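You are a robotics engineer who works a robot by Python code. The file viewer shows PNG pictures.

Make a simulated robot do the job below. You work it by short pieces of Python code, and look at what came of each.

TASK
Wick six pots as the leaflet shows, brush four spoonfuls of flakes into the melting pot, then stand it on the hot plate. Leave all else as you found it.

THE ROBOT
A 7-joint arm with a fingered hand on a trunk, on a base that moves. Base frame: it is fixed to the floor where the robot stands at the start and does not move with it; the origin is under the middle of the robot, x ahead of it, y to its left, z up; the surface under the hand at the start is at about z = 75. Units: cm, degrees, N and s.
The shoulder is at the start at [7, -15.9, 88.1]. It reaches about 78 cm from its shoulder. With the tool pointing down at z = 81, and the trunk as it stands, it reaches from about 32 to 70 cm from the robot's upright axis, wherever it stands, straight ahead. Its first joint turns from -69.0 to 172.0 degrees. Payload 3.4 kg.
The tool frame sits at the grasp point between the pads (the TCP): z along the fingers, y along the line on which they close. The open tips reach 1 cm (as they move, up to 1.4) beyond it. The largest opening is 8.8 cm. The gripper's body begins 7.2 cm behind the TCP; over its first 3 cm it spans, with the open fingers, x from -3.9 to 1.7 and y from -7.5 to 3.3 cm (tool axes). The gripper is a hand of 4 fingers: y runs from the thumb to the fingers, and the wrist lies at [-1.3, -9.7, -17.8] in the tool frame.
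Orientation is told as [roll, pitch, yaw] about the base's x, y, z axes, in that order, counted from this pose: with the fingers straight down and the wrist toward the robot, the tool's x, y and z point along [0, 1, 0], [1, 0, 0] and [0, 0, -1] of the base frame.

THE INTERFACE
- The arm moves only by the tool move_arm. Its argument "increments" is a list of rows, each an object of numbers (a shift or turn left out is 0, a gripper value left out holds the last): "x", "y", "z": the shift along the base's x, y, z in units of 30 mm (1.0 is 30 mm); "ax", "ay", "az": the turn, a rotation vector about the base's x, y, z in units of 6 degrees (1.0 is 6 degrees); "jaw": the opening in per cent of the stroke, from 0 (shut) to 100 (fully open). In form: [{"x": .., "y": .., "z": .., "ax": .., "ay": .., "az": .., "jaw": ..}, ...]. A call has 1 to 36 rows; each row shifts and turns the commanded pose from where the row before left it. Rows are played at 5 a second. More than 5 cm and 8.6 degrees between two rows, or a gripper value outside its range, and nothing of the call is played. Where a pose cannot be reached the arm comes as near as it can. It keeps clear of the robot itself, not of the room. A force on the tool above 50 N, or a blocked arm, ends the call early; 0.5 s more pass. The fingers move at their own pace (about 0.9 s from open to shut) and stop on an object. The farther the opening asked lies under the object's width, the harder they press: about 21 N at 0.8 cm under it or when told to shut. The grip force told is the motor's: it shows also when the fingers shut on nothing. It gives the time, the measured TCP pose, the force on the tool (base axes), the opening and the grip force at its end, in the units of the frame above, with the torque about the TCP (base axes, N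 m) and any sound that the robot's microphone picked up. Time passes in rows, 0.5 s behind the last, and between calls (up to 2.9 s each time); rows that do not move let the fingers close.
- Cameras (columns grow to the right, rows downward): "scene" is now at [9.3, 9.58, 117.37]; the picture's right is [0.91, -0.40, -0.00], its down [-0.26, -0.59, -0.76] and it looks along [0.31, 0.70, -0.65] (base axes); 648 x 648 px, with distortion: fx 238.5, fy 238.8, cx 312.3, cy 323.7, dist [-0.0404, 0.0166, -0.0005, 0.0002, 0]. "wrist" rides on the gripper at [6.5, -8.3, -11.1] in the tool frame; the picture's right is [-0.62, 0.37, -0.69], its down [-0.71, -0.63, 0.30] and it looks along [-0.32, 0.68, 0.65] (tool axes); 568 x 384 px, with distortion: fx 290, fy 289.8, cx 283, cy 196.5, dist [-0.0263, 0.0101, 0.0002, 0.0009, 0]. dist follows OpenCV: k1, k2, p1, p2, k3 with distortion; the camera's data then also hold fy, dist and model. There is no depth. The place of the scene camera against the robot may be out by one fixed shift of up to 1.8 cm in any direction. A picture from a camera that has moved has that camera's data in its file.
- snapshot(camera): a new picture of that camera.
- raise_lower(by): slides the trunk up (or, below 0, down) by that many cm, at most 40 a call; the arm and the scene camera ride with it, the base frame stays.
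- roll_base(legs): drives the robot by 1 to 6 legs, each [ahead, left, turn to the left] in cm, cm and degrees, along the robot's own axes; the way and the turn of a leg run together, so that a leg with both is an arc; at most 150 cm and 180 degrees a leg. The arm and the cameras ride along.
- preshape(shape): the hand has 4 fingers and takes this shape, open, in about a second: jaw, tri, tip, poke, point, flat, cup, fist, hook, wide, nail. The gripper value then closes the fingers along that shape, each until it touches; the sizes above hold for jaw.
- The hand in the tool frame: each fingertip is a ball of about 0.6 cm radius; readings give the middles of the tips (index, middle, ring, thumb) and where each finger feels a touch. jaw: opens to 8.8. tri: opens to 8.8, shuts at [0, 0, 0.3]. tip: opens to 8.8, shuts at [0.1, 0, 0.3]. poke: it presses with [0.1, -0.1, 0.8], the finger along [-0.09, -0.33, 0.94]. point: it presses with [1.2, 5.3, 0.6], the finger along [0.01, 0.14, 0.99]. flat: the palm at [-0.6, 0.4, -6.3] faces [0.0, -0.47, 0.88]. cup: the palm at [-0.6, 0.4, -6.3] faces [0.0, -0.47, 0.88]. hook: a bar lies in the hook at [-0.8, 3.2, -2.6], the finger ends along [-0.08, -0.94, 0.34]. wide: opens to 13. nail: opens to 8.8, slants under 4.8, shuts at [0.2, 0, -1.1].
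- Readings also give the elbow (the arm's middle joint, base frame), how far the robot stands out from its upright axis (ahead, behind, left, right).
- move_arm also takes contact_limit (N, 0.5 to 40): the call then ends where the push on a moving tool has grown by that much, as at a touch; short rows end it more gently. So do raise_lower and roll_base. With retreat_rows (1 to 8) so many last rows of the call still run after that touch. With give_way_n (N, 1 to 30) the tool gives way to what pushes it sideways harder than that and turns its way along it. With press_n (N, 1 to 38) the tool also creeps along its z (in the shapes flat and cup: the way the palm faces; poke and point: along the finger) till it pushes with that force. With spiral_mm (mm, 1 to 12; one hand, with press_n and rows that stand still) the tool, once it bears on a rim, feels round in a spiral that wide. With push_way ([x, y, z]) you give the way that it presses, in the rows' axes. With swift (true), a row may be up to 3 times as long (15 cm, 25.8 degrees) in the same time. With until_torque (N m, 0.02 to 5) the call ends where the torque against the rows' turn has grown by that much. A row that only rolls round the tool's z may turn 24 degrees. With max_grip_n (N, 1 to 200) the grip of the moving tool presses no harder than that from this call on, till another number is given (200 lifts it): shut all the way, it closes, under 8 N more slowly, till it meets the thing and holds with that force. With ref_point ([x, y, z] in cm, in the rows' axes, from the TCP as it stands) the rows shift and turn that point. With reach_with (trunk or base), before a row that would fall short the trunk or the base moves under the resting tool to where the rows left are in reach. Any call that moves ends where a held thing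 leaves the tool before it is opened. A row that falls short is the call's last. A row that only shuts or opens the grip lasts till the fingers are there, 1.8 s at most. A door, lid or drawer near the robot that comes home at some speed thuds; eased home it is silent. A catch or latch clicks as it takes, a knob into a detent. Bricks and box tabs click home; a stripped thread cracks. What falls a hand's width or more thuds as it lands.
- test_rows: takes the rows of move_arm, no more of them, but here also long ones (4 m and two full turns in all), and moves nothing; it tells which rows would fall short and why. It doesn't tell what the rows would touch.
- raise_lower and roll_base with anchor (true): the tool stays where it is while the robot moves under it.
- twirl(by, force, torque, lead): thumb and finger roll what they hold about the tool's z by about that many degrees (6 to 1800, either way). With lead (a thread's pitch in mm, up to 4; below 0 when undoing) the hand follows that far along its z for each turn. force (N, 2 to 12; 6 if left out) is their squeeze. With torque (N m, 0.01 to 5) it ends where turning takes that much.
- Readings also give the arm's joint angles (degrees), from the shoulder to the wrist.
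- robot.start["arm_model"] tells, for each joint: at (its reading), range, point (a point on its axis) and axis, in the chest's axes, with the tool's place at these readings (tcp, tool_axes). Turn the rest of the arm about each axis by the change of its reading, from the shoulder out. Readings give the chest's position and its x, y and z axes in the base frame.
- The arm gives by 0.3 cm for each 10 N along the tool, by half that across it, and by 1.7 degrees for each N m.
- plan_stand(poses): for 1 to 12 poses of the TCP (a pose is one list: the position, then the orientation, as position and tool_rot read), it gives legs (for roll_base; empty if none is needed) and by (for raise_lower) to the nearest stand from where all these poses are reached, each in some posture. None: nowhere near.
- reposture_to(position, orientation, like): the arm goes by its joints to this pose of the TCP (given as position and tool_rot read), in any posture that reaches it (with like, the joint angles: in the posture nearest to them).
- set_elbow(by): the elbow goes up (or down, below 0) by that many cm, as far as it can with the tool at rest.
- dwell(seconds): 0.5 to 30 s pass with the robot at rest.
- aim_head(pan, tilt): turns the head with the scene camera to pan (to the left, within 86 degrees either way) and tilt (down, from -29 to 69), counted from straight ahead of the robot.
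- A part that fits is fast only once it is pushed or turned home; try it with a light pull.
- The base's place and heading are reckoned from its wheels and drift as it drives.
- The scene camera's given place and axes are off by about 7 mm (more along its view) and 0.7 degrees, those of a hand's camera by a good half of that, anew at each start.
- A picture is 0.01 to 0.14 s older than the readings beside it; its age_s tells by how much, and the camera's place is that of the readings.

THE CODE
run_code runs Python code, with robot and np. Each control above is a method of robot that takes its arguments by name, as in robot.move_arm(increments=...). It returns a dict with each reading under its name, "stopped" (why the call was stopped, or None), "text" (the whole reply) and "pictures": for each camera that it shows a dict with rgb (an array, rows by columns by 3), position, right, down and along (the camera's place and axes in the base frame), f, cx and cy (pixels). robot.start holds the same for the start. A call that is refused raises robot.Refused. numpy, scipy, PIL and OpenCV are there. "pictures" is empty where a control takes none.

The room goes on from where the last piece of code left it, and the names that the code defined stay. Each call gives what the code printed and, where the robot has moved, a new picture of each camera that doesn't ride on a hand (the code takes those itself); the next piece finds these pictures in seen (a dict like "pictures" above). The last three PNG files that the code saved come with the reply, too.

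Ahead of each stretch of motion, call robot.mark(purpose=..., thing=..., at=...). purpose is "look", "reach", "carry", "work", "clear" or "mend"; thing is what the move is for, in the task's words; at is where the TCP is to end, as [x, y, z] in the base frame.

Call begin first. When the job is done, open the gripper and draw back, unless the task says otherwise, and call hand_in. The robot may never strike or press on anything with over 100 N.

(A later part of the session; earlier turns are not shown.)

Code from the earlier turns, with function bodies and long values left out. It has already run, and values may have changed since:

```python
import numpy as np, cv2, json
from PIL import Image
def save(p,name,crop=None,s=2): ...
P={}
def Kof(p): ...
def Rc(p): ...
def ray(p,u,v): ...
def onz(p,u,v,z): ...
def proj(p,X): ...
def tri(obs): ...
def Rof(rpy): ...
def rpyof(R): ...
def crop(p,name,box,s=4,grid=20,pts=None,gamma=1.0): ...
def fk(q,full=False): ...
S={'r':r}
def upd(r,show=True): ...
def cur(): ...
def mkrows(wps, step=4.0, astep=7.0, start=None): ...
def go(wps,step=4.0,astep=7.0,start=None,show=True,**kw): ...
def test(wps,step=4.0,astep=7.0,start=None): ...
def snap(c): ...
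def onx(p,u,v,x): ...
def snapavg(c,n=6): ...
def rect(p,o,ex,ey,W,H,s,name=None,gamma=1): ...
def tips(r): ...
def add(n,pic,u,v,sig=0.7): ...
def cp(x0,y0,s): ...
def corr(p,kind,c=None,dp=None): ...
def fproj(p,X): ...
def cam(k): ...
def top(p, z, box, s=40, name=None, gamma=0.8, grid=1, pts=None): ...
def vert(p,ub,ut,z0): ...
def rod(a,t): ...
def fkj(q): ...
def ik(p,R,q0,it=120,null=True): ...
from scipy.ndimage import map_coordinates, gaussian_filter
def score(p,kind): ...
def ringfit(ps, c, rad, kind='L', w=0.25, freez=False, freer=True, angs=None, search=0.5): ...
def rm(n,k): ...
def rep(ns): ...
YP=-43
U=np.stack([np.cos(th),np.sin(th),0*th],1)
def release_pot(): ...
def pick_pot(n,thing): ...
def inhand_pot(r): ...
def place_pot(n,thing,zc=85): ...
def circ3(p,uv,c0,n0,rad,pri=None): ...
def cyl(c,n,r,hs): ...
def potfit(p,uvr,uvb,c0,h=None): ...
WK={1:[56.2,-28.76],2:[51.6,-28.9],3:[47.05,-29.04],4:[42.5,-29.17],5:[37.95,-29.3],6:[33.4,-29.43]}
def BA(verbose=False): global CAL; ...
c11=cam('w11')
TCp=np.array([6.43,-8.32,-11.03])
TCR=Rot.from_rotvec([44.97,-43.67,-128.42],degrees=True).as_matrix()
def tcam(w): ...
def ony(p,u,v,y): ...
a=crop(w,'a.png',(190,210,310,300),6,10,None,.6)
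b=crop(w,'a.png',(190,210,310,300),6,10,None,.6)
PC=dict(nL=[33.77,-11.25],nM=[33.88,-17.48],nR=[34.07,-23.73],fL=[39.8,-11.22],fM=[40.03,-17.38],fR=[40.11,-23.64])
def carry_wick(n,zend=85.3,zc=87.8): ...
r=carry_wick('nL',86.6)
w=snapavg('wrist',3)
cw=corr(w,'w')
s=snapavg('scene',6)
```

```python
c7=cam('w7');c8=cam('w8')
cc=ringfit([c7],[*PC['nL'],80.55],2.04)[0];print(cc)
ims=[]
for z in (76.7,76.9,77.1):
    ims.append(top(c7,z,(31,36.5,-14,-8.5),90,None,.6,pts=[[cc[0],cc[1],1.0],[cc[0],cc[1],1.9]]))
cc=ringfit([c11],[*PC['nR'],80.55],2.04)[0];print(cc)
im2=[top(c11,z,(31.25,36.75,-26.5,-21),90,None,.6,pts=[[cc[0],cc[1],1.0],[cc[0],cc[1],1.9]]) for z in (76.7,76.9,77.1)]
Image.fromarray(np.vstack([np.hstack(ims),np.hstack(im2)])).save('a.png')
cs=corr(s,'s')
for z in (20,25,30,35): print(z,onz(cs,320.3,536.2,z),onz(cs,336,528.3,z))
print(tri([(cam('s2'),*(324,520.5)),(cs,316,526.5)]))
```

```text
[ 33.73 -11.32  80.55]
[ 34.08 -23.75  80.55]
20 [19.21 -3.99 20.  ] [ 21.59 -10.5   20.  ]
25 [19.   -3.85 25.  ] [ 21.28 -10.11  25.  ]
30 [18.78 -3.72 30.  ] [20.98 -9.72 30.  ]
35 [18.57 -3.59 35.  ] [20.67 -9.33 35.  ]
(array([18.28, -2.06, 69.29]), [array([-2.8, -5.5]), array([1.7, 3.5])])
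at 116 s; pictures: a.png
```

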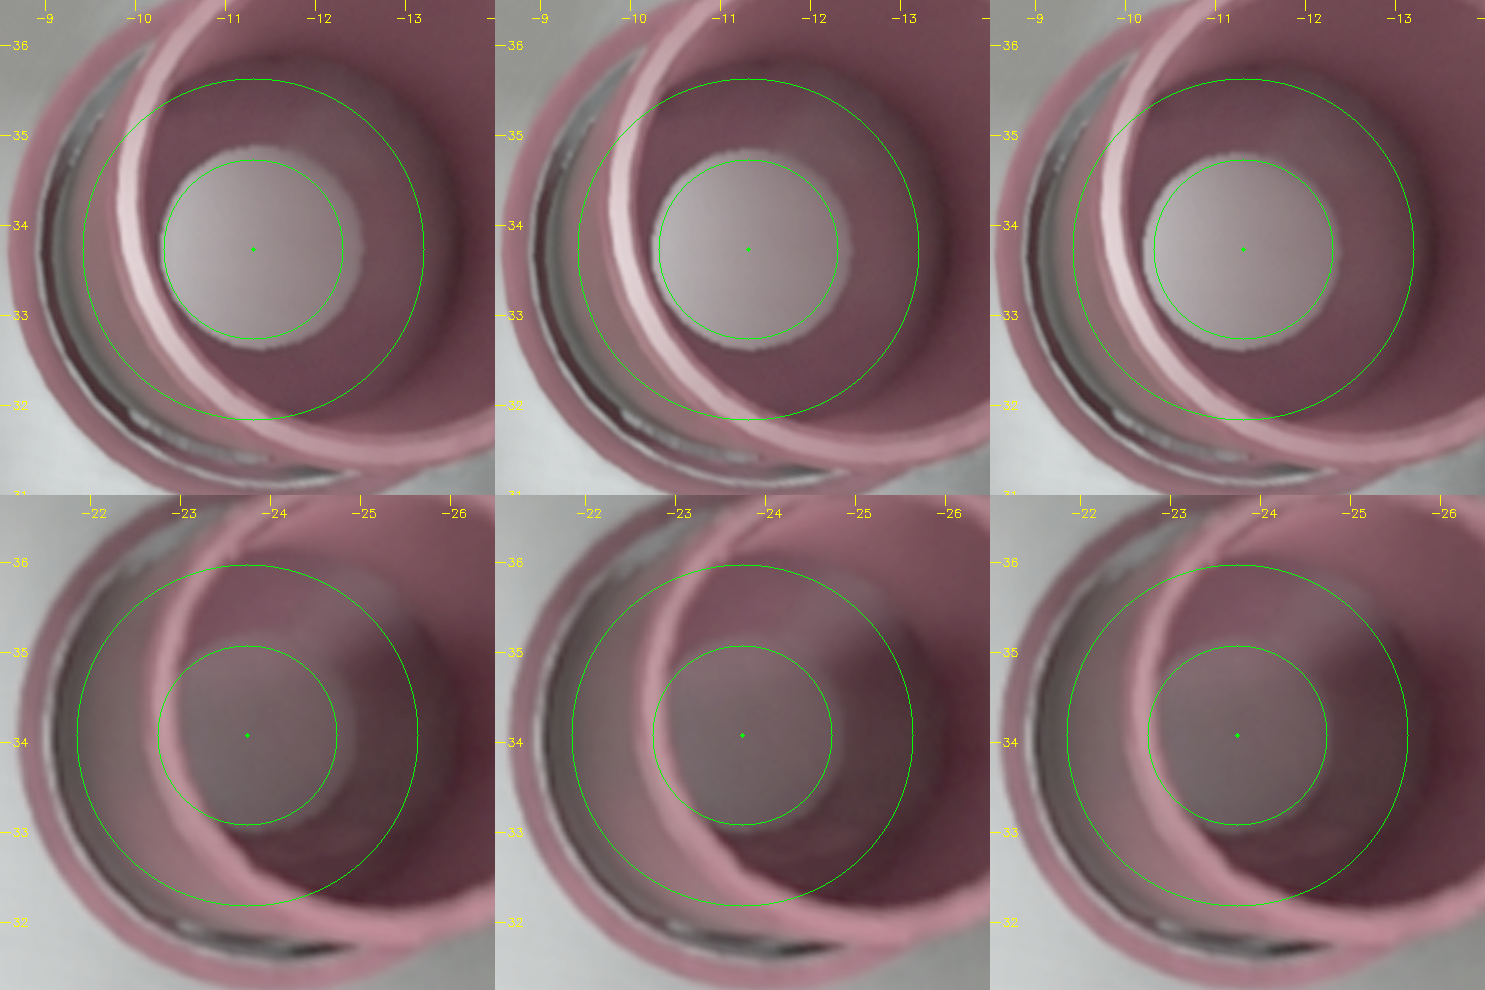

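```python
RY=Rof([0,0,YP])
def to_wick(i,zc=86.5):
    p,R=cur();t=WK[i]+np.array([0,.05])
    robot.mark(purpose="reach", thing="wick", at=[float(t[0]),float(t[1]),82.2])
    d=t-p[:2];L=np.linalg.norm(d);d/=L
    wps=[]
    if p[2]<zc-1.5: wps+=[dict(p=[p[0],p[1],zc-1.2],R=[0,0,YP],step=1.5),dict(p=[*(p[:2]+1.5*d),zc])]
    wps+=[dict(p=[*(t-1.5*d),zc],R=[0,0,YP],jaw=22),dict(p=[*t,85.2]),dict(p=[*t,84.5]),dict(p=[*t,82.2],step=1.2),dict()]
    r=go(wps)
    w=snapavg('wrist',4);S['w']=w;tc=tcam(w)
    ref=fproj(tc,[[-.02,-.03,-.7],[-.02,-.03,5.68]])
    crop(w,'a.png',(180,210,300,300),10,10,ref,.6)
    return r
QW=cp(180,210,10)
def wick_off(collar,tip):
    w=S['w'];tc=tcam(w);cw=corr(w,'w');p,R=cur()
    # TCP height from the picture's own camera pose and from the reading
    Rt=Rc(w).T@TCR;pt=w['position']-Rt@TCp;zz=(pt[2]+p[2])/2
    a=onz(tc,*QW(*collar),zz-76.52);b=onz(tc,*QW(*tip),zz-82.9)
    g=b+(a-b)*(.25-b[2])/(a[2]-b[2])
    print('z',p[2],pt[2],'collar',a,'tip',b,'at pinch',g)
    m=(a+2*b)/3
    e=m[:2]-[-.02,-.03];return RY[:2,:2]@e
r=to_wick(5)
```

```text
stopped: None | t=117.7 position=[37.83, -29.21, 82.17] tool_rot=[-0.1, -0.3, -43.0] wrist_force=[0.4, -0.5, -0.1] torque=[-0.02, -0.03, 0.03] gripper_width=1.98 finger_force=0.1
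    joint angles: [112.8, 65.1, 19.7, 127.5, 24.7, 66.6, -47.6]
    elbow: [19.73, -41.2, 121.1]
    joints allow a turn about the tool's z of: [270.0, -250.0]
at 118 s; pictures: scene, a.png
```

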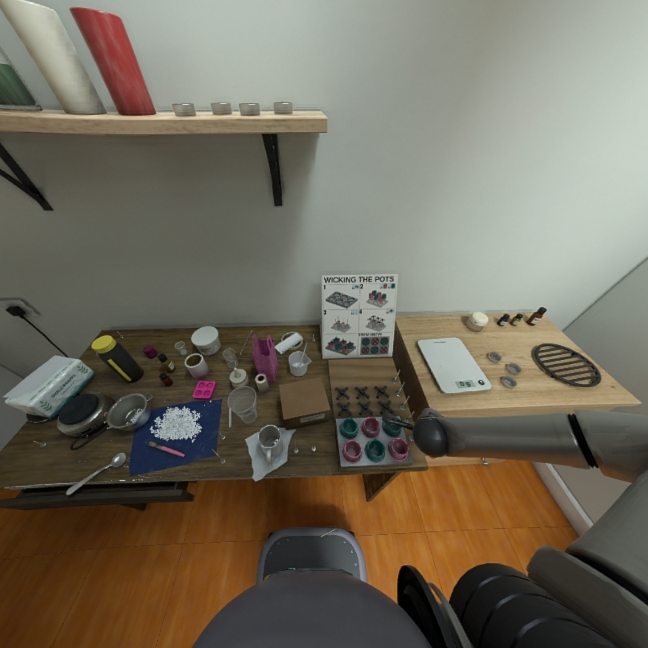

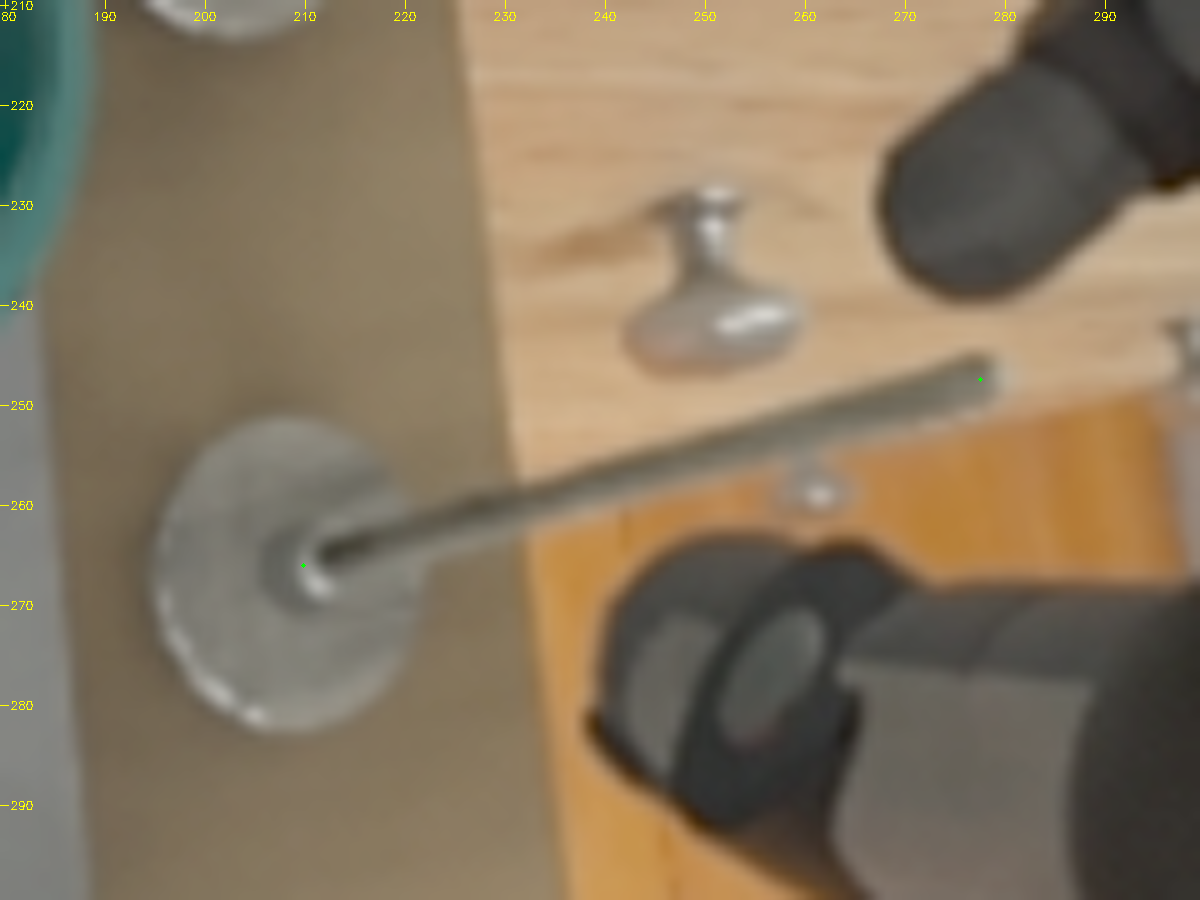

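```python
print(wick_off((322,562),(992,378)))
r=upd(robot.move_arm(increments=[dict(jaw=0)],max_grip_n=1.2));print(r['fingertips'])
ims=[]
for k in range(4):
    w=snap('wrist');ims.append(crop(w,'a.png',(190,220,300,295),6,10,None,.6))
    if k<3:
        r=robot.dwell(seconds=1.0);upd(r,False);print(r['t'],r.get('touch'),r['finger_force'],r['gripper_width'],r['fingertips'][0],r['fingertips'][3])
Image.fromarray(np.vstack([np.hstack(ims[:2]),np.hstack(ims[2:])])).save('a.png')
```

```text
z 82.17 82.11446544573211 collar [-0.09  0.04  5.62] tip [-0.04 -0.02 -0.76] at pinch [-0.05 -0.01  0.25]
[-0.   -0.05]
stopped: None | t=119.3 position=[37.84, -29.21, 82.2] tool_rot=[0.0, -0.4, -43.1] wrist_force=[-0.5, 1.1, 0.4] torque=[-0.01, -0.05, 0.03] gripper_width=0.0 finger_force=0.8
    mean force: [0.1, 0.14, 0.33]
    touch: [[-0.01, 0.06, 0.39], -, -, [-0.13, -0.28, 0.36]]
    joint angles: [112.9, 65.2, 19.7, 127.5, 24.7, 66.6, -47.6]
    elbow: [19.73, -41.2, 121.1]
    joints allow a turn about the tool's z of: [270.0, -250.0]
[[0.08, 0.43, 0.47], [-0.73, -0.23, -4.03], [-2.15, -0.58, -4.77], [-0.01, -0.85, 0.36]]
120.3 [[-0.08, 0.02, 0.41], None, None, [-0.16, -0.36, 0.27]] 1.3 0.0 [0.08, 0.43, 0.47] [-0.01, -0.85, 0.36]
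121.3 [[-0.11, -0.02, 0.33], None, None, [-0.1, -0.34, 0.27]] 0.9 0.0 [0.08, 0.43, 0.47] [-0.01, -0.85, 0.36]
122.3 [[-0.13, 0.03, 0.39], None, None, [-0.1, -0.21, 0.28]] 0.9 0.0 [0.08, 0.43, 0.47] [-0.01, -0.85, 0.36]
at 122 s; pictures: scene, a.png
```

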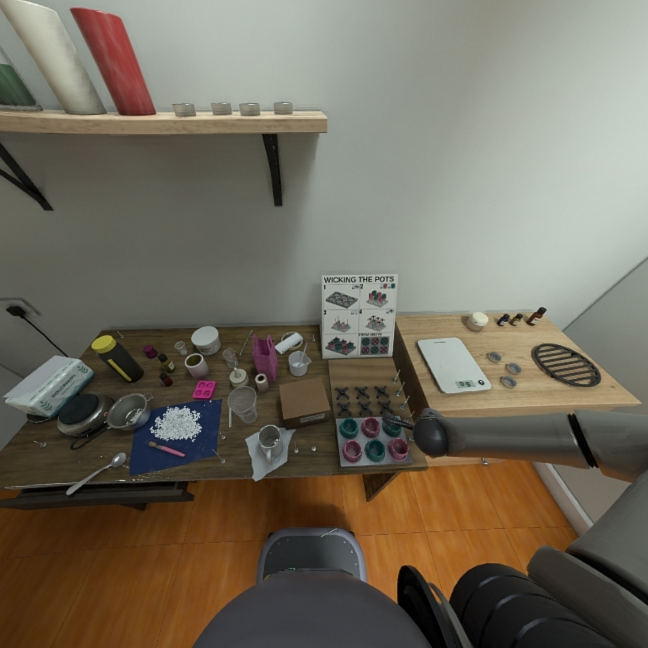

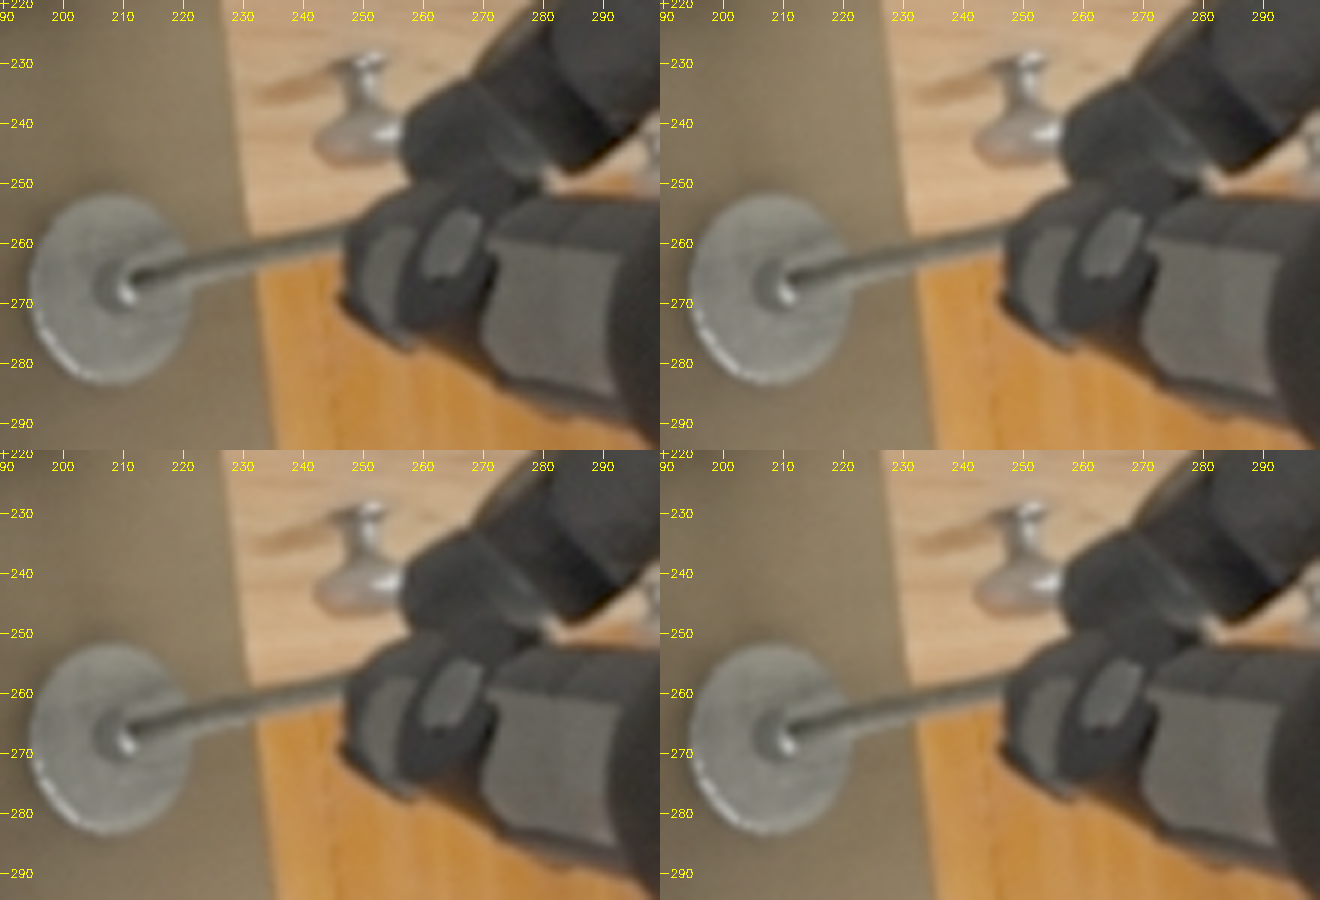

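```python
def carry_wick(n,off=(-.1,-.05),zend=86.8,zc=87.7):
    p,R=cur();t=np.array(PC[n])-RY[:2,:2]@np.array(off)
    robot.mark(purpose="carry", thing="wick", at=[float(t[0]),float(t[1]),83.05])
    d=t-p[:2];L=np.linalg.norm(d);d/=L
    S['t']=t
    return go([dict(p=[p[0],p[1],p[2]+.7],R=[0,0,YP]),dict(p=[p[0],p[1],zc-1.2],step=1.5),dict(p=[*(p[:2]+.4*d),zc-.3]),dict(p=[*(p[:2]+1.5*d),zc]),dict(p=[*(t-1.3*d),zc],step=2),dict(p=[*(t-.3*d),zc-.2]),dict(p=[*t,zend])])
r=carry_wick('nM')
w=snapavg('wrist',2);cw=corr(w,'w');crop(w,'a.png',(150,200,310,320),7,10,None,.6)
print(ringfit([cw],[*PC['nM'],80.55],2.04))
```

```text
stopped: None | t=125.4 position=[33.96, -17.55, 86.89] tool_rot=[-0.3, 0.2, -43.1] wrist_force=[-0.7, -0.2, -0.6] torque=[-0.02, 0.0, 0.02] gripper_width=0.0 finger_force=1.1
    touch: [[-0.11, -0.02, 0.31], -, -, [-0.2, -0.34, 0.34]]
    joint angles: [106.4, 46.9, 35.1, 141.9, 39.0, 86.7, -31.1]
    elbow: [27.01, -35.02, 122.1]
    joints allow a turn about the tool's z of: [260.0, -10.0]
(array([ 33.72, -17.49,  80.55]), np.float64(2.08), np.float64(0.6))
at 125 s; pictures: scene, a.png
```

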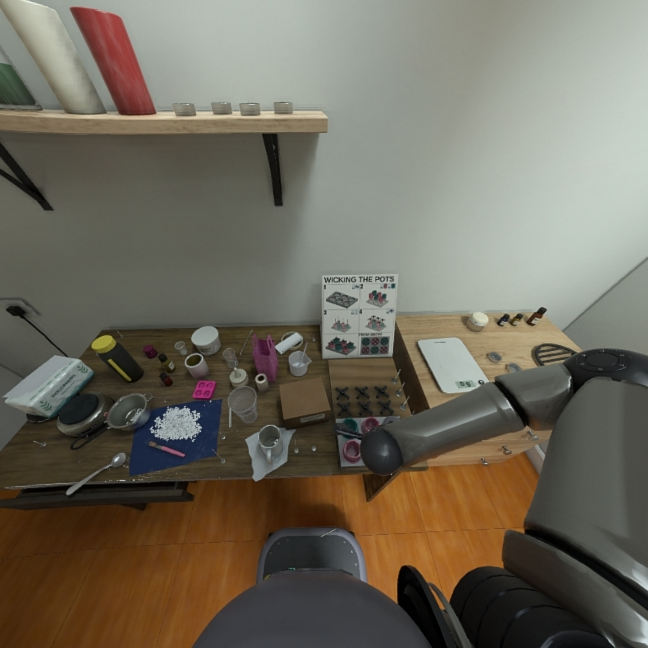

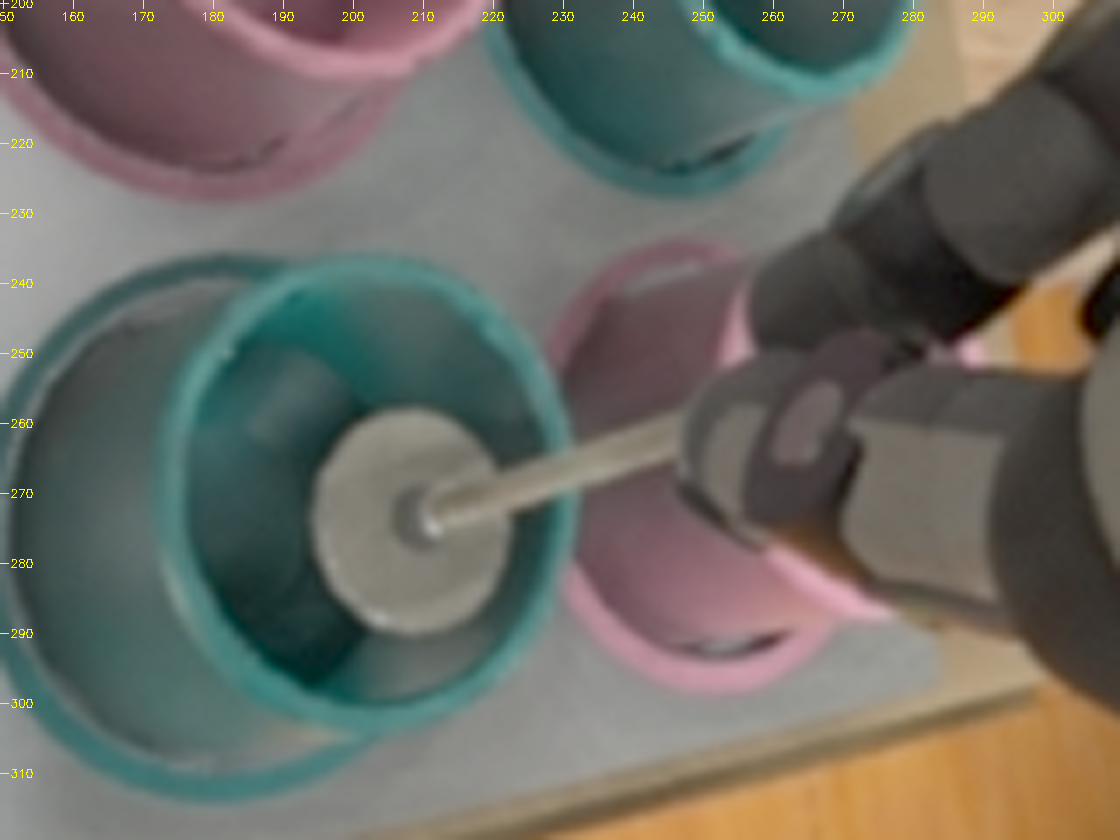

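```python
def tool_of(w):
    Rt=Rc(w).T@TCR;return w['position']-Rt@TCp,Rt
def lower_wick(n,w,tabuv,ztab=5.95):
    cw=corr(w,'w');tc=tcam(w);pt,Rt=tool_of(w)
    rim=ringfit([cw],[*PC[n],80.55],2.05,freer=False)[0]
    tab=pt+Rt@onz(tc,*tabuv,ztab)
    e=(.6*rim[:2]+.4*np.array(PC[n]))-tab[:2];print('rim',rim,'tab',tab,'shift',e)
    p,R=cur();zz=p[2]-(tab[2]*.5+(p[2]-ztab)*.5-77.08)
    r=go([dict(p=[*(p[:2]+e),p[2]-1]),dict(p=[*(p[:2]+e),zz+.6],step=1.2),dict(p=[*(p[:2]+e),zz],step=.3),dict()])
    return r
def release_wick():
    p,R=cur();robot.mark(purpose="clear", thing="wick", at=[float(p[0]),float(p[1]),86.5])
    return upd(robot.move_arm(increments=[dict(jaw=8),dict(jaw=14),dict(jaw=22),dict()]),False)
r=lower_wick('nM',w,(208.4,273.9))
w=snapavg('wrist',2);a=crop(w,'a.png',(190,200,310,310),6,10,None,.6)
r=release_wick()
w=snapavg('wrist',2);cw=corr(w,'w');b=crop(w,'a.png',(190,200,310,310),6,10,fproj(cw,[[*PC['nM'],83.8],[*PC['nM'],80.55],[*PC['nM'],77.4]]),.6)
Image.fromarray(np.hstack([a,b])).save('a.png')
```

```text
rim [ 33.74 -17.49  80.55] tab [ 33.4  -17.59  80.82] shift [0.39 0.1 ]
stopped: None | t=127.2 position=[34.28, -17.45, 83.03] tool_rot=[-0.3, 0.2, -43.1] wrist_force=[1.4, -0.2, 0.5] torque=[-0.01, 0.05, -0.03] gripper_width=0.0 finger_force=0.9
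    joint angles: [99.5, 42.8, 34.2, 136.1, 34.7, 84.6, -27.4]
    elbow: [28.85, -33.73, 119.99]
    joints allow a turn about the tool's z of: [250.0, -360.0]
at 130 s; pictures: scene, a.png
```

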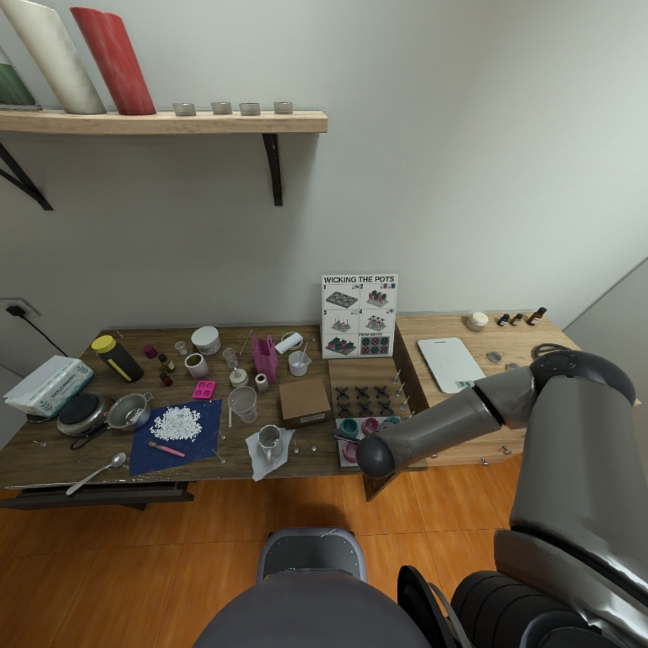

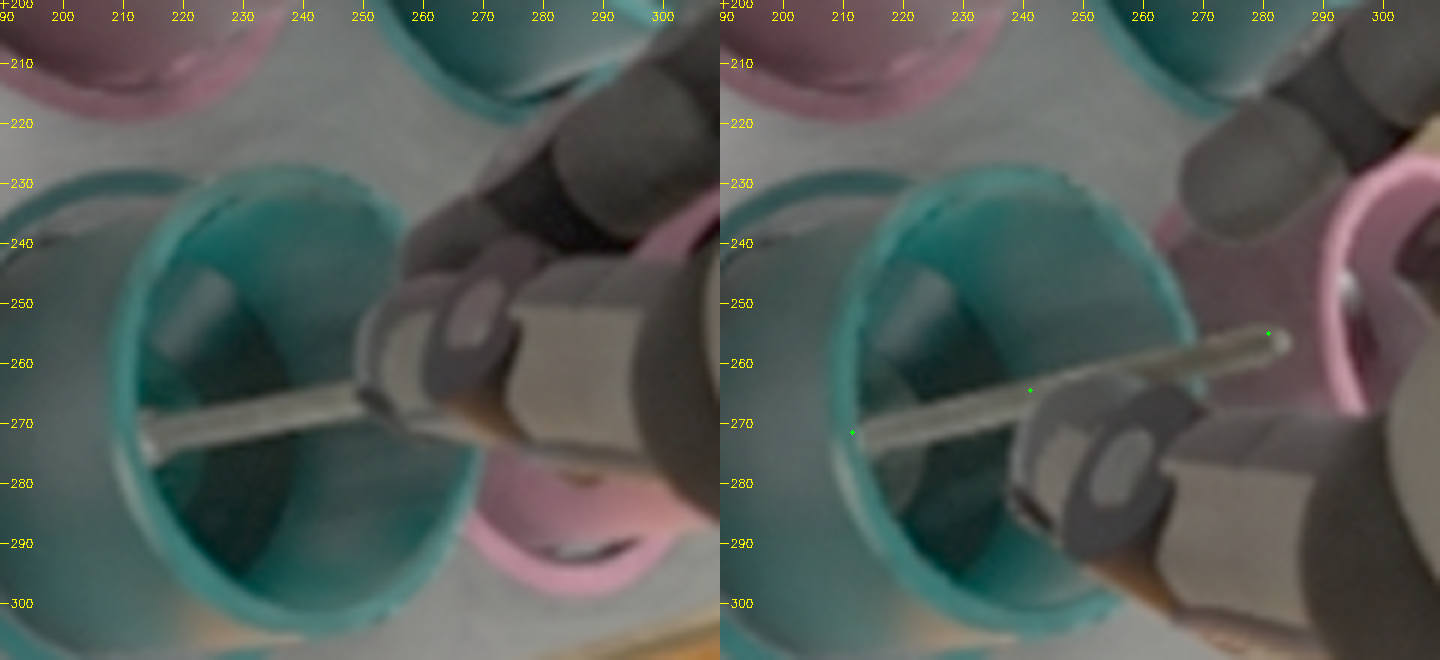

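```python
from scipy.optimize import minimize
def discfit(p,c,rad,search=.6,skip=(215,325)):
    # horizontal disc (grey) against a coloured ground: maximise colour step across the edge
    im=gaussian_filter(p['rgb'].astype(float),(.6,.6,0));L=im.mean(2)+1
    sat=(im.max(2)-im.min(2))/L
    ang=np.array([a for a in range(0,360,6) if not(255<a<285)]);t=np.radians(ang);U=np.stack([np.cos(t),np.sin(t),0*t],1)
    def val(c):
        f=lambda I,rr:map_coordinates(I,fproj(p,c+U*rr)[:,::-1].T,order=1,mode='nearest')
        return np.mean(np.tanh((f(sat,rad+.09)-f(sat,rad-.09))/.15)+np.tanh((f(L,rad-.09)-f(L,rad+.09))/L.mean()/.25))
    c=np.array(c,float);g=np.arange(-search,search+.01,.06)
    b=max((val(c+[a,b,0]),a,b) for a in g for b in g);c=c+[b[1],b[2],0]
    o=minimize(lambda x:-val(c+[x[0],x[1],0]),[0,0],method='Nelder-Mead',options=dict(initial_simplex=[[0,0],[.04,0],[0,.04]],xatol=.002))
    return c+[*o.x,0],round(-o.fun,2)
def ring(c,rad): return np.array(c)+rad*U
w5=S['w'];cw=corr(w5,'w');c,v=discfit(cw,[*WK[5],76.2],.95);print(c,v,onz(cw,*QW(322,562),76.52),onz(cw,*QW(992,378),82.9))
a=crop(w5,'a.png',(180,235,240,295),8,10,fproj(cw,ring(c,.95)),.6)
REF=np.array([.04,-.07])
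def wick_err(w):
    cw=corr(w,'w');pt,Rt=tool_of(w);p,R=cur();dz=(pt[2]-p[2])/2
    c,v=discfit(cw,[pt[0],pt[1],76.2+dz],.95)
    g=Rt.T@(np.array([c[0],c[1],pt[2]-.3])-pt)
    print('wick at',c,v,'in tool',g)
    return RY[:2,:2]@(g[:2]-REF),c
r=to_wick(4)
e,c=wick_err(S['w']);print(e)
cw=corr(S['w'],'w');crop(S['w'],'b.png',(180,210,300,300),10,10,fproj(cw,np.vstack([ring(c,.95),[[c[0],c[1],82.9]]])),.6);
```

```text
[ 37.75 -29.26  76.2 ] 1.54 [ 37.77 -29.3   76.52] [ 37.75 -29.18  82.9 ]
stopped: None | t=132.1 position=[42.19, -29.06, 82.14] tool_rot=[0.0, -0.2, -43.0] wrist_force=[0.8, 0.6, 0.1] torque=[-0.01, -0.02, 0.0] gripper_width=2.07 finger_force=0.1
    joint angles: [107.9, 59.0, 26.7, 118.4, 31.0, 62.2, -49.5]
    elbow: [22.38, -39.17, 121.72]
    joints allow a turn about the tool's z of: [270.0, -240.0]
wick at [ 42.38 -29.2   76.18] 1.61 in tool [-0.1   0.12  0.3 ]
[ 0.04 -0.23]
at 132 s; pictures: scene, a.png, b.png
```

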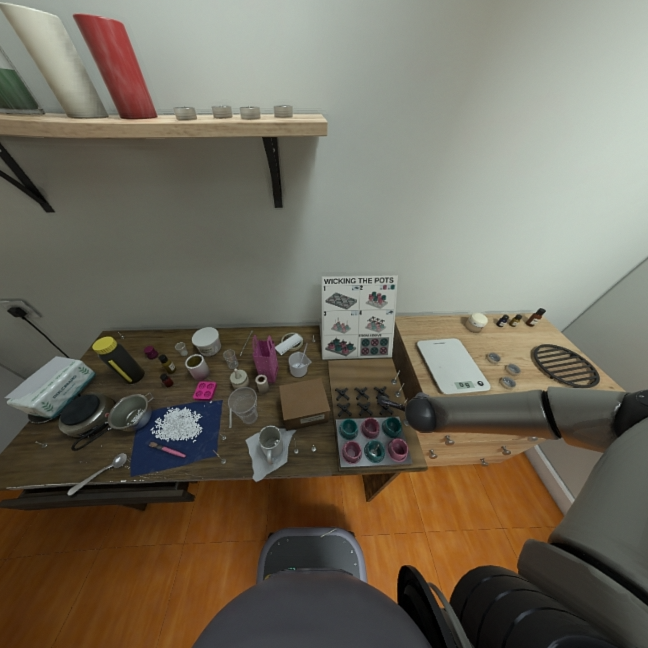

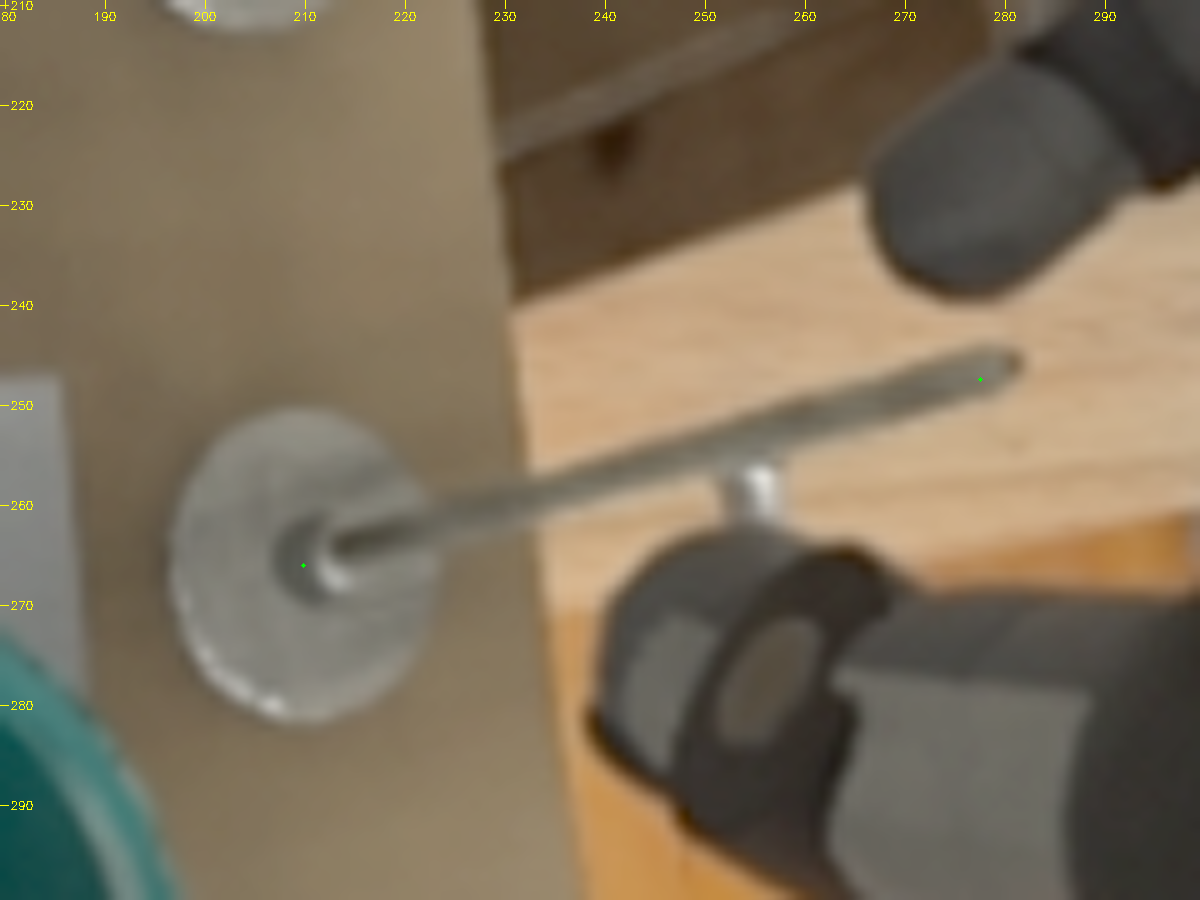

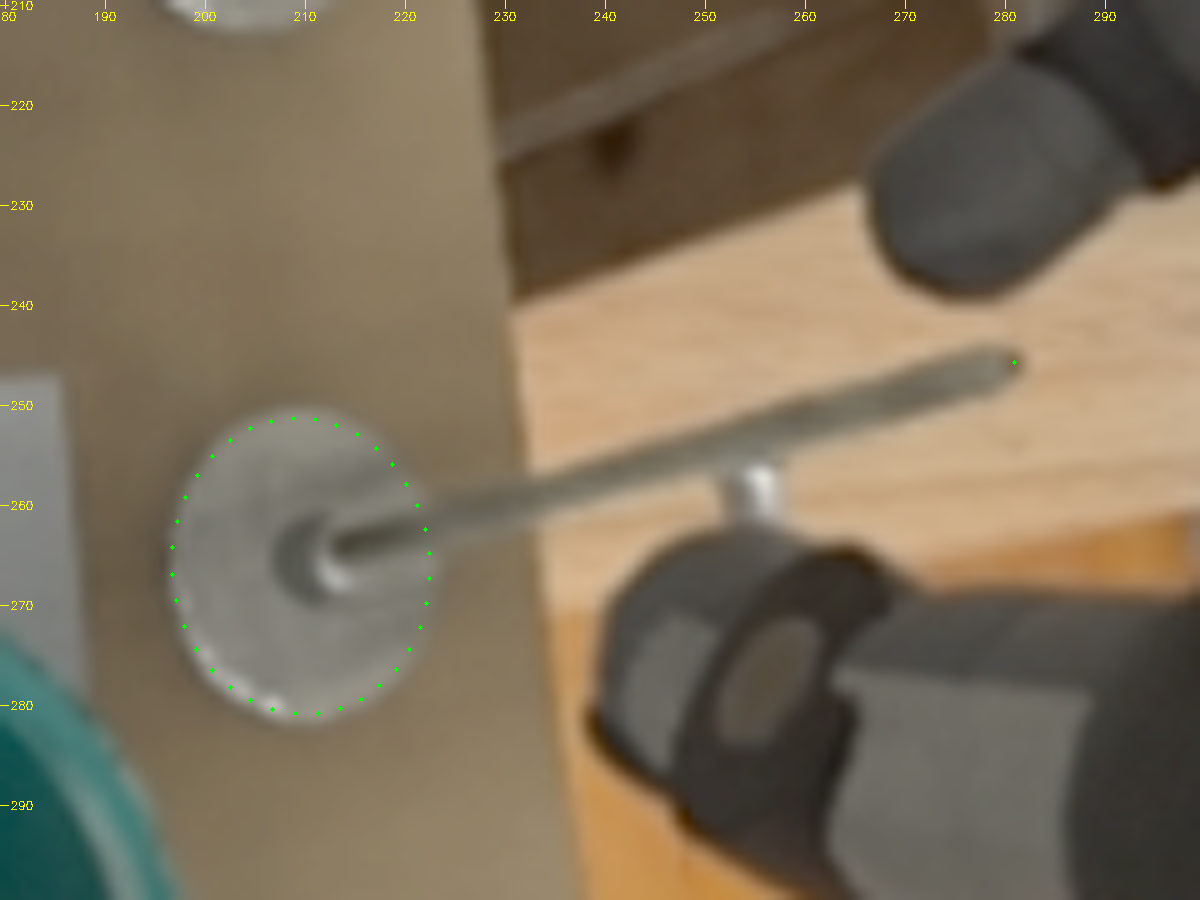

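```python
def pinch_wick(e):
    rows=[dict(x=float(e[0])/3,y=float(e[1])/3),dict(),dict()] if np.linalg.norm(e)>.05 else []
    r=upd(robot.move_arm(increments=rows+[dict(jaw=0)],max_grip_n=1.0))
    t=r.get('touch');print(r['fingertips'][0],r['fingertips'][3])
    if not t or t[0] is None or t[3] is None: return None
    return (t[0][0]+t[3][0])/2
def lower_wick(n,ztab=5.95):
    w=snapavg('wrist',2);cw=corr(w,'w');pt,Rt=tool_of(w);p,R=cur()
    rim=ringfit([cw],[*PC[n],80.55],2.05,freer=False,search=.3)[0]
    tab,v=discfit(cw,[pt[0],pt[1],pt[2]-ztab],.98,search=.8)
    e=(.6*rim[:2]+.4*np.array(PC[n]))-tab[:2];print('rim',rim,'tab',tab,v,'shift',e)
    S['im']=crop(w,'a.png',(160,200,310,310),5,10,fproj(cw,np.vstack([ring(tab,.98),ring(rim,2.05)])),.6)
    if v<.7: return None
    zz=p[2]-((pt[2]+p[2])/2-ztab-77.12)
    return go([dict(p=[*(p[:2]+e),p[2]-1]),dict(p=[*(p[:2]+e),zz+.5],step=1.3),dict(p=[*(p[:2]+e),zz],step=.3)])
def finish_wick(n):
    r=carry_wick(n,off=(0,-.1))
    if r['stopped']: return False
    r=lower_wick(n)
    if r is None: return False
    release_wick()
    w=snapavg('wrist',2);cw=corr(w,'w');b=crop(w,'a.png',(160,200,310,310),5,10,fproj(cw,[[*PC[n],83.8],[*PC[n],80.55],[*PC[n],77.4]]),.6)
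    Image.fromarray(np.hstack([S['im'],b])).save('b.png');return True
x=pinch_wick(e);print('offset in pinch',x)
if x is not None and abs(x)<.16: print(finish_wick('nR'))
```

```text
stopped: None | t=134.3 position=[42.43, -29.25, 82.1] tool_rot=[0.0, -0.2, -43.0] wrist_force=[0.0, 0.4, -0.4] torque=[0.01, 0.0, -0.02] gripper_width=0.46 finger_force=1.2
    mean force: [-0.04, 0.01, 0.19]
    touch: [[0.1, -0.03, 0.31], -, -, [0.06, -0.23, 0.12]]
    joint angles: [107.8, 59.0, 26.6, 118.0, 31.1, 61.8, -49.7]
    elbow: [22.38, -38.98, 121.44]
    joints allow a turn about the tool's z of: [270.0, -240.0]
[0.02, 0.61, 0.3] [0.05, -0.79, 0.18]
offset in pinch 0.08
stopped: None | t=137.2 position=[34.18, -23.67, 86.87] tool_rot=[0.1, 0.6, -42.8] wrist_force=[0.6, -0.6, 0.8] torque=[0.01, 0.0, 0.02] gripper_width=0.31 finger_force=0.9
    touch: [[0.07, 0.03, 0.39], -, -, [0.09, -0.21, 0.18]]
    joint angles: [118.0, 63.7, 21.6, 142.4, 30.3, 79.1, -44.1]
    elbow: [20.12, -40.48, 122.63]
    joints allow a turn about the tool's z of: [270.0, -280.0]
rim [ 34.04 -23.68  80.55] tab [ 34.01 -23.64  80.94] 1.73 shift [ 0.04 -0.06]
stopped: None | t=138.7 position=[34.25, -23.86, 83.05] tool_rot=[0.2, 0.6, -42.8] wrist_force=[-0.7, -0.3, -0.2] torque=[-0.04, 0.0, -0.01] gripper_width=0.42 finger_force=0.6
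    touch: [[0.14, 0.12, 0.28], -, -, [0.03, -0.25, 0.25]]
    joint angles: [108.4, 58.6, 23.0, 137.0, 25.5, 76.6, -37.6]
    elbow: [22.52, -39.08, 120.97]
    joints allow a turn about the tool's z of: [260.0, -280.0]
True
at 140 s; pictures: scene, a.png, b.png
```

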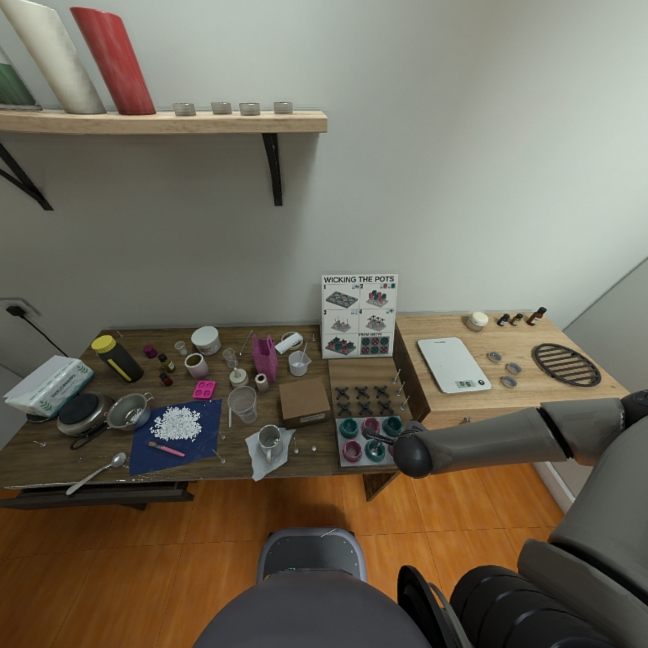

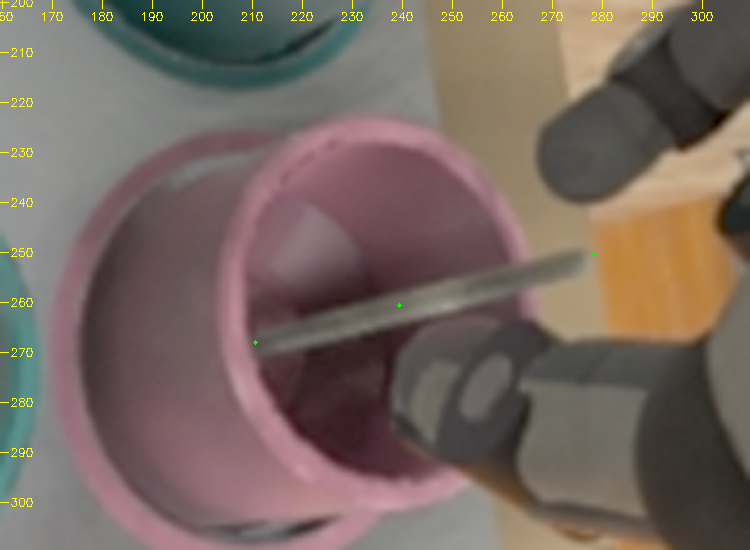

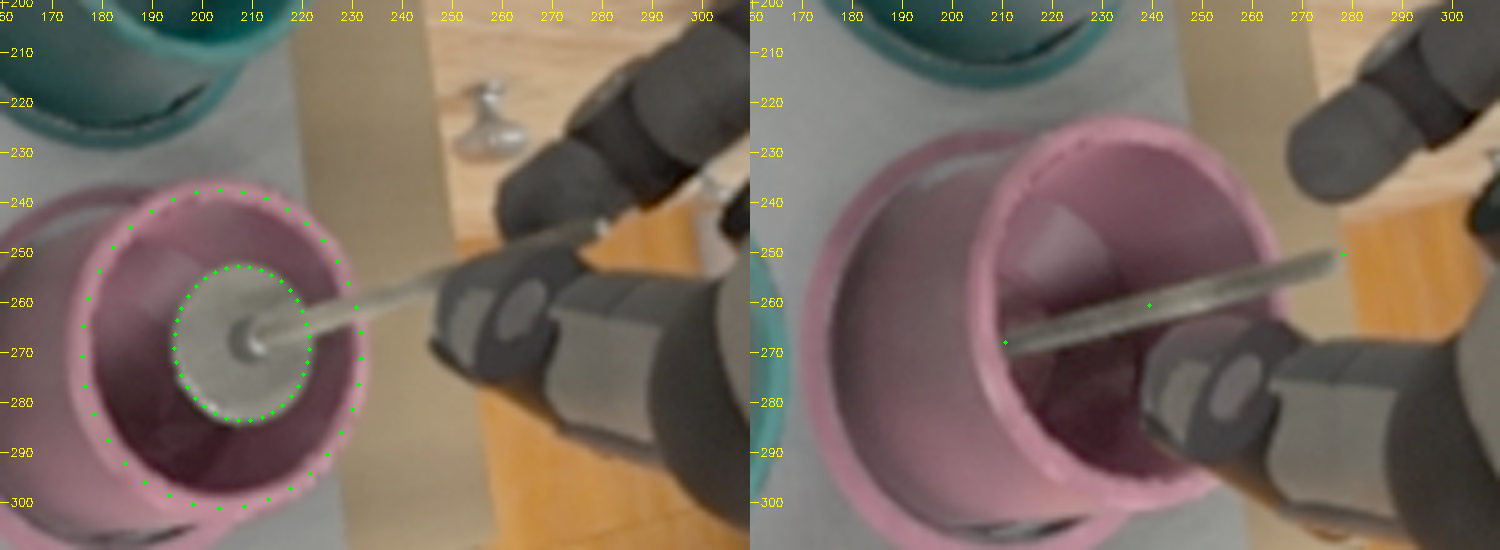

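```python
REF=np.array([.01,-.07])
def do_wick(i,n):
    r=to_wick(i)
    e,c=wick_err(S['w']);print(e)
    if np.linalg.norm(e)>.5: return False
    x=pinch_wick(e);print('offset in pinch',x)
    if x is None or abs(x-.02)>.16: return False
    return finish_wick(n)
WK[3]+=[0,-.05];WK[2]+=[0,-.05];WK[1]+=[0,-.05]
print(do_wick(3,'fL'))
```

```text
stopped: None | t=142.7 position=[47.1, -29.05, 82.18] tool_rot=[-0.3, -0.3, -43.0] wrist_force=[0.0, -0.9, -0.2] torque=[0.02, 0.01, 0.01] gripper_width=1.82 finger_force=0.1
    joint angles: [106.4, 52.1, 29.6, 108.8, 38.3, 57.4, -52.6]
    elbow: [25.06, -36.89, 121.95]
    joints allow a turn about the tool's z of: [280.0, -220.0]
wick at [ 47.02 -29.01  76.21] 1.54 in tool [-0.07 -0.04  0.3 ]
[-0.03 -0.08]
stopped: None | t=144.4 position=[47.01, -29.17, 82.15] tool_rot=[-0.3, -0.3, -43.0] wrist_force=[0.4, 0.8, -0.9] torque=[0.0, -0.02, 0.01] gripper_width=0.01 finger_force=0.5
    mean force: [-0.08, 0.13, -0.14]
    touch: [[0.26, -0.02, 0.36], -, -, [0.18, -0.36, 0.29]]
    joint angles: [106.5, 52.3, 29.5, 108.9, 38.2, 57.4, -52.6]
    elbow: [25.06, -36.89, 121.95]
    joints allow a turn about the tool's z of: [280.0, -220.0]
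[0.04, 0.37, 0.36] [0.01, -0.83, 0.3]
offset in pinch 0.22
False
at 144 s; pictures: scene, a.png
```

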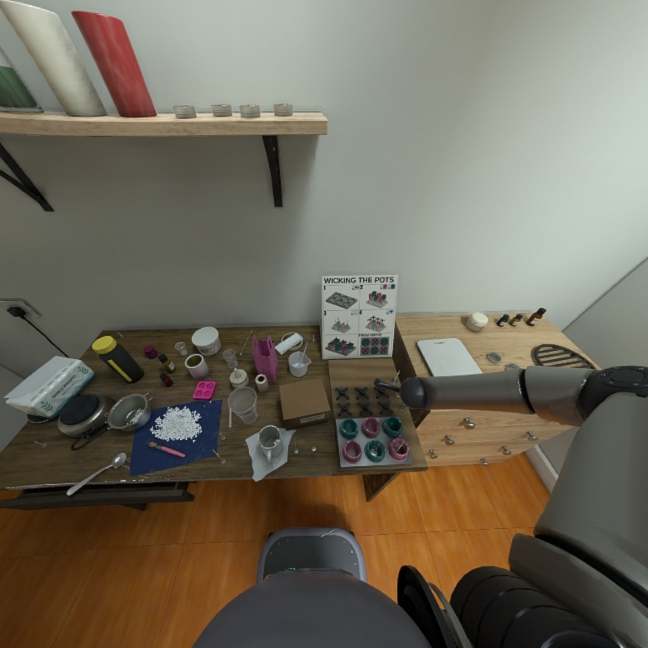

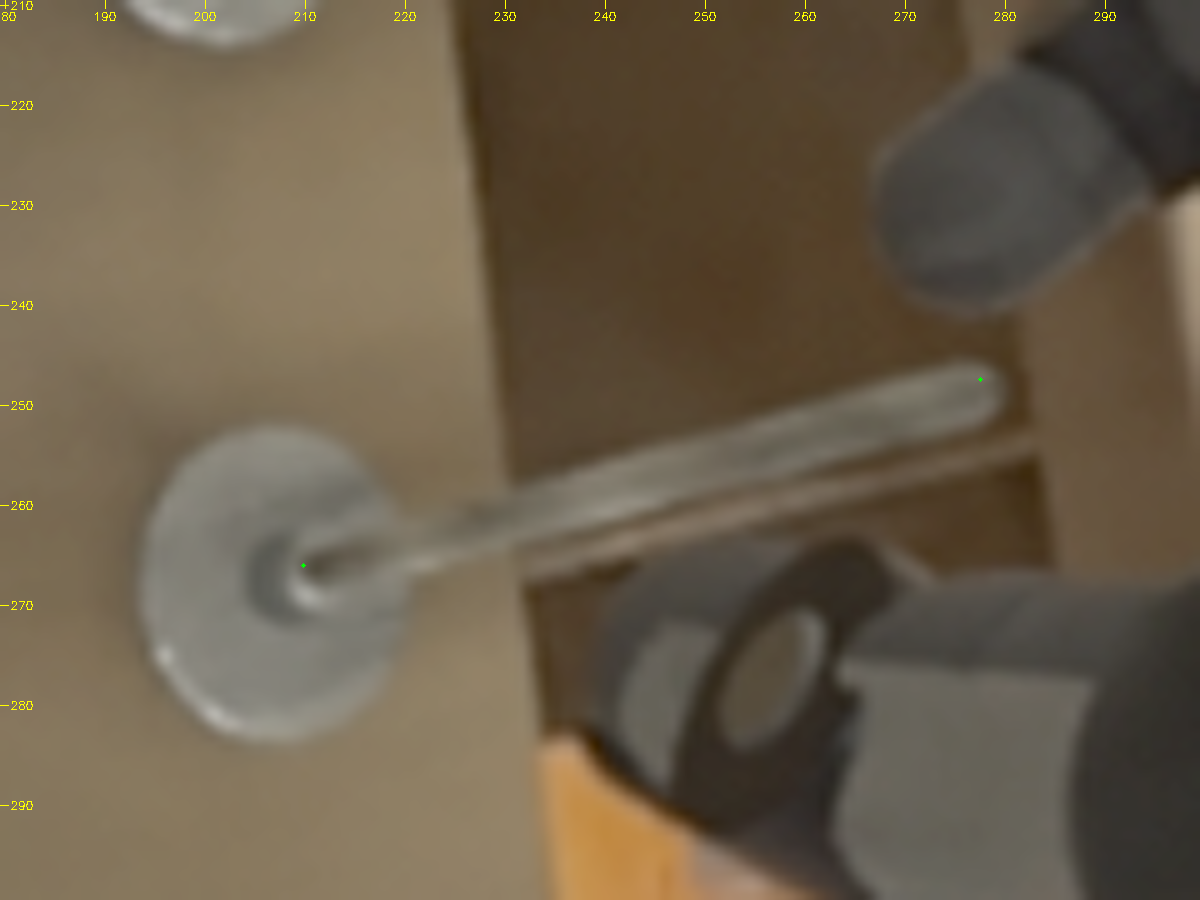

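```python
w=snapavg('wrist',2);a=crop(w,'a.png',(185,220,300,295),6,10,None,.6)
robot.mark(purpose="mend", thing="wick", at=[47.1,-29.05,82.15])
r=upd(robot.move_arm(increments=[dict(jaw=10),dict(jaw=17),dict(),dict()]),False)
w=snapavg('wrist',4);b=crop(w,'a.png',(185,220,300,295),6,10,fproj(tcam(w),[[.01,-.07,-.7],[.01,-.07,5.68]]),.6)
Image.fromarray(np.hstack([a,b])).save('a.png')
e,c=wick_err(w);print(e)
```

```text
wick at [ 46.82 -28.88  76.2 ] 1.59 in tool [ 0.09 -0.4   0.3 ]
[-0.18  0.28]
at 146 s; pictures: scene, a.png
```

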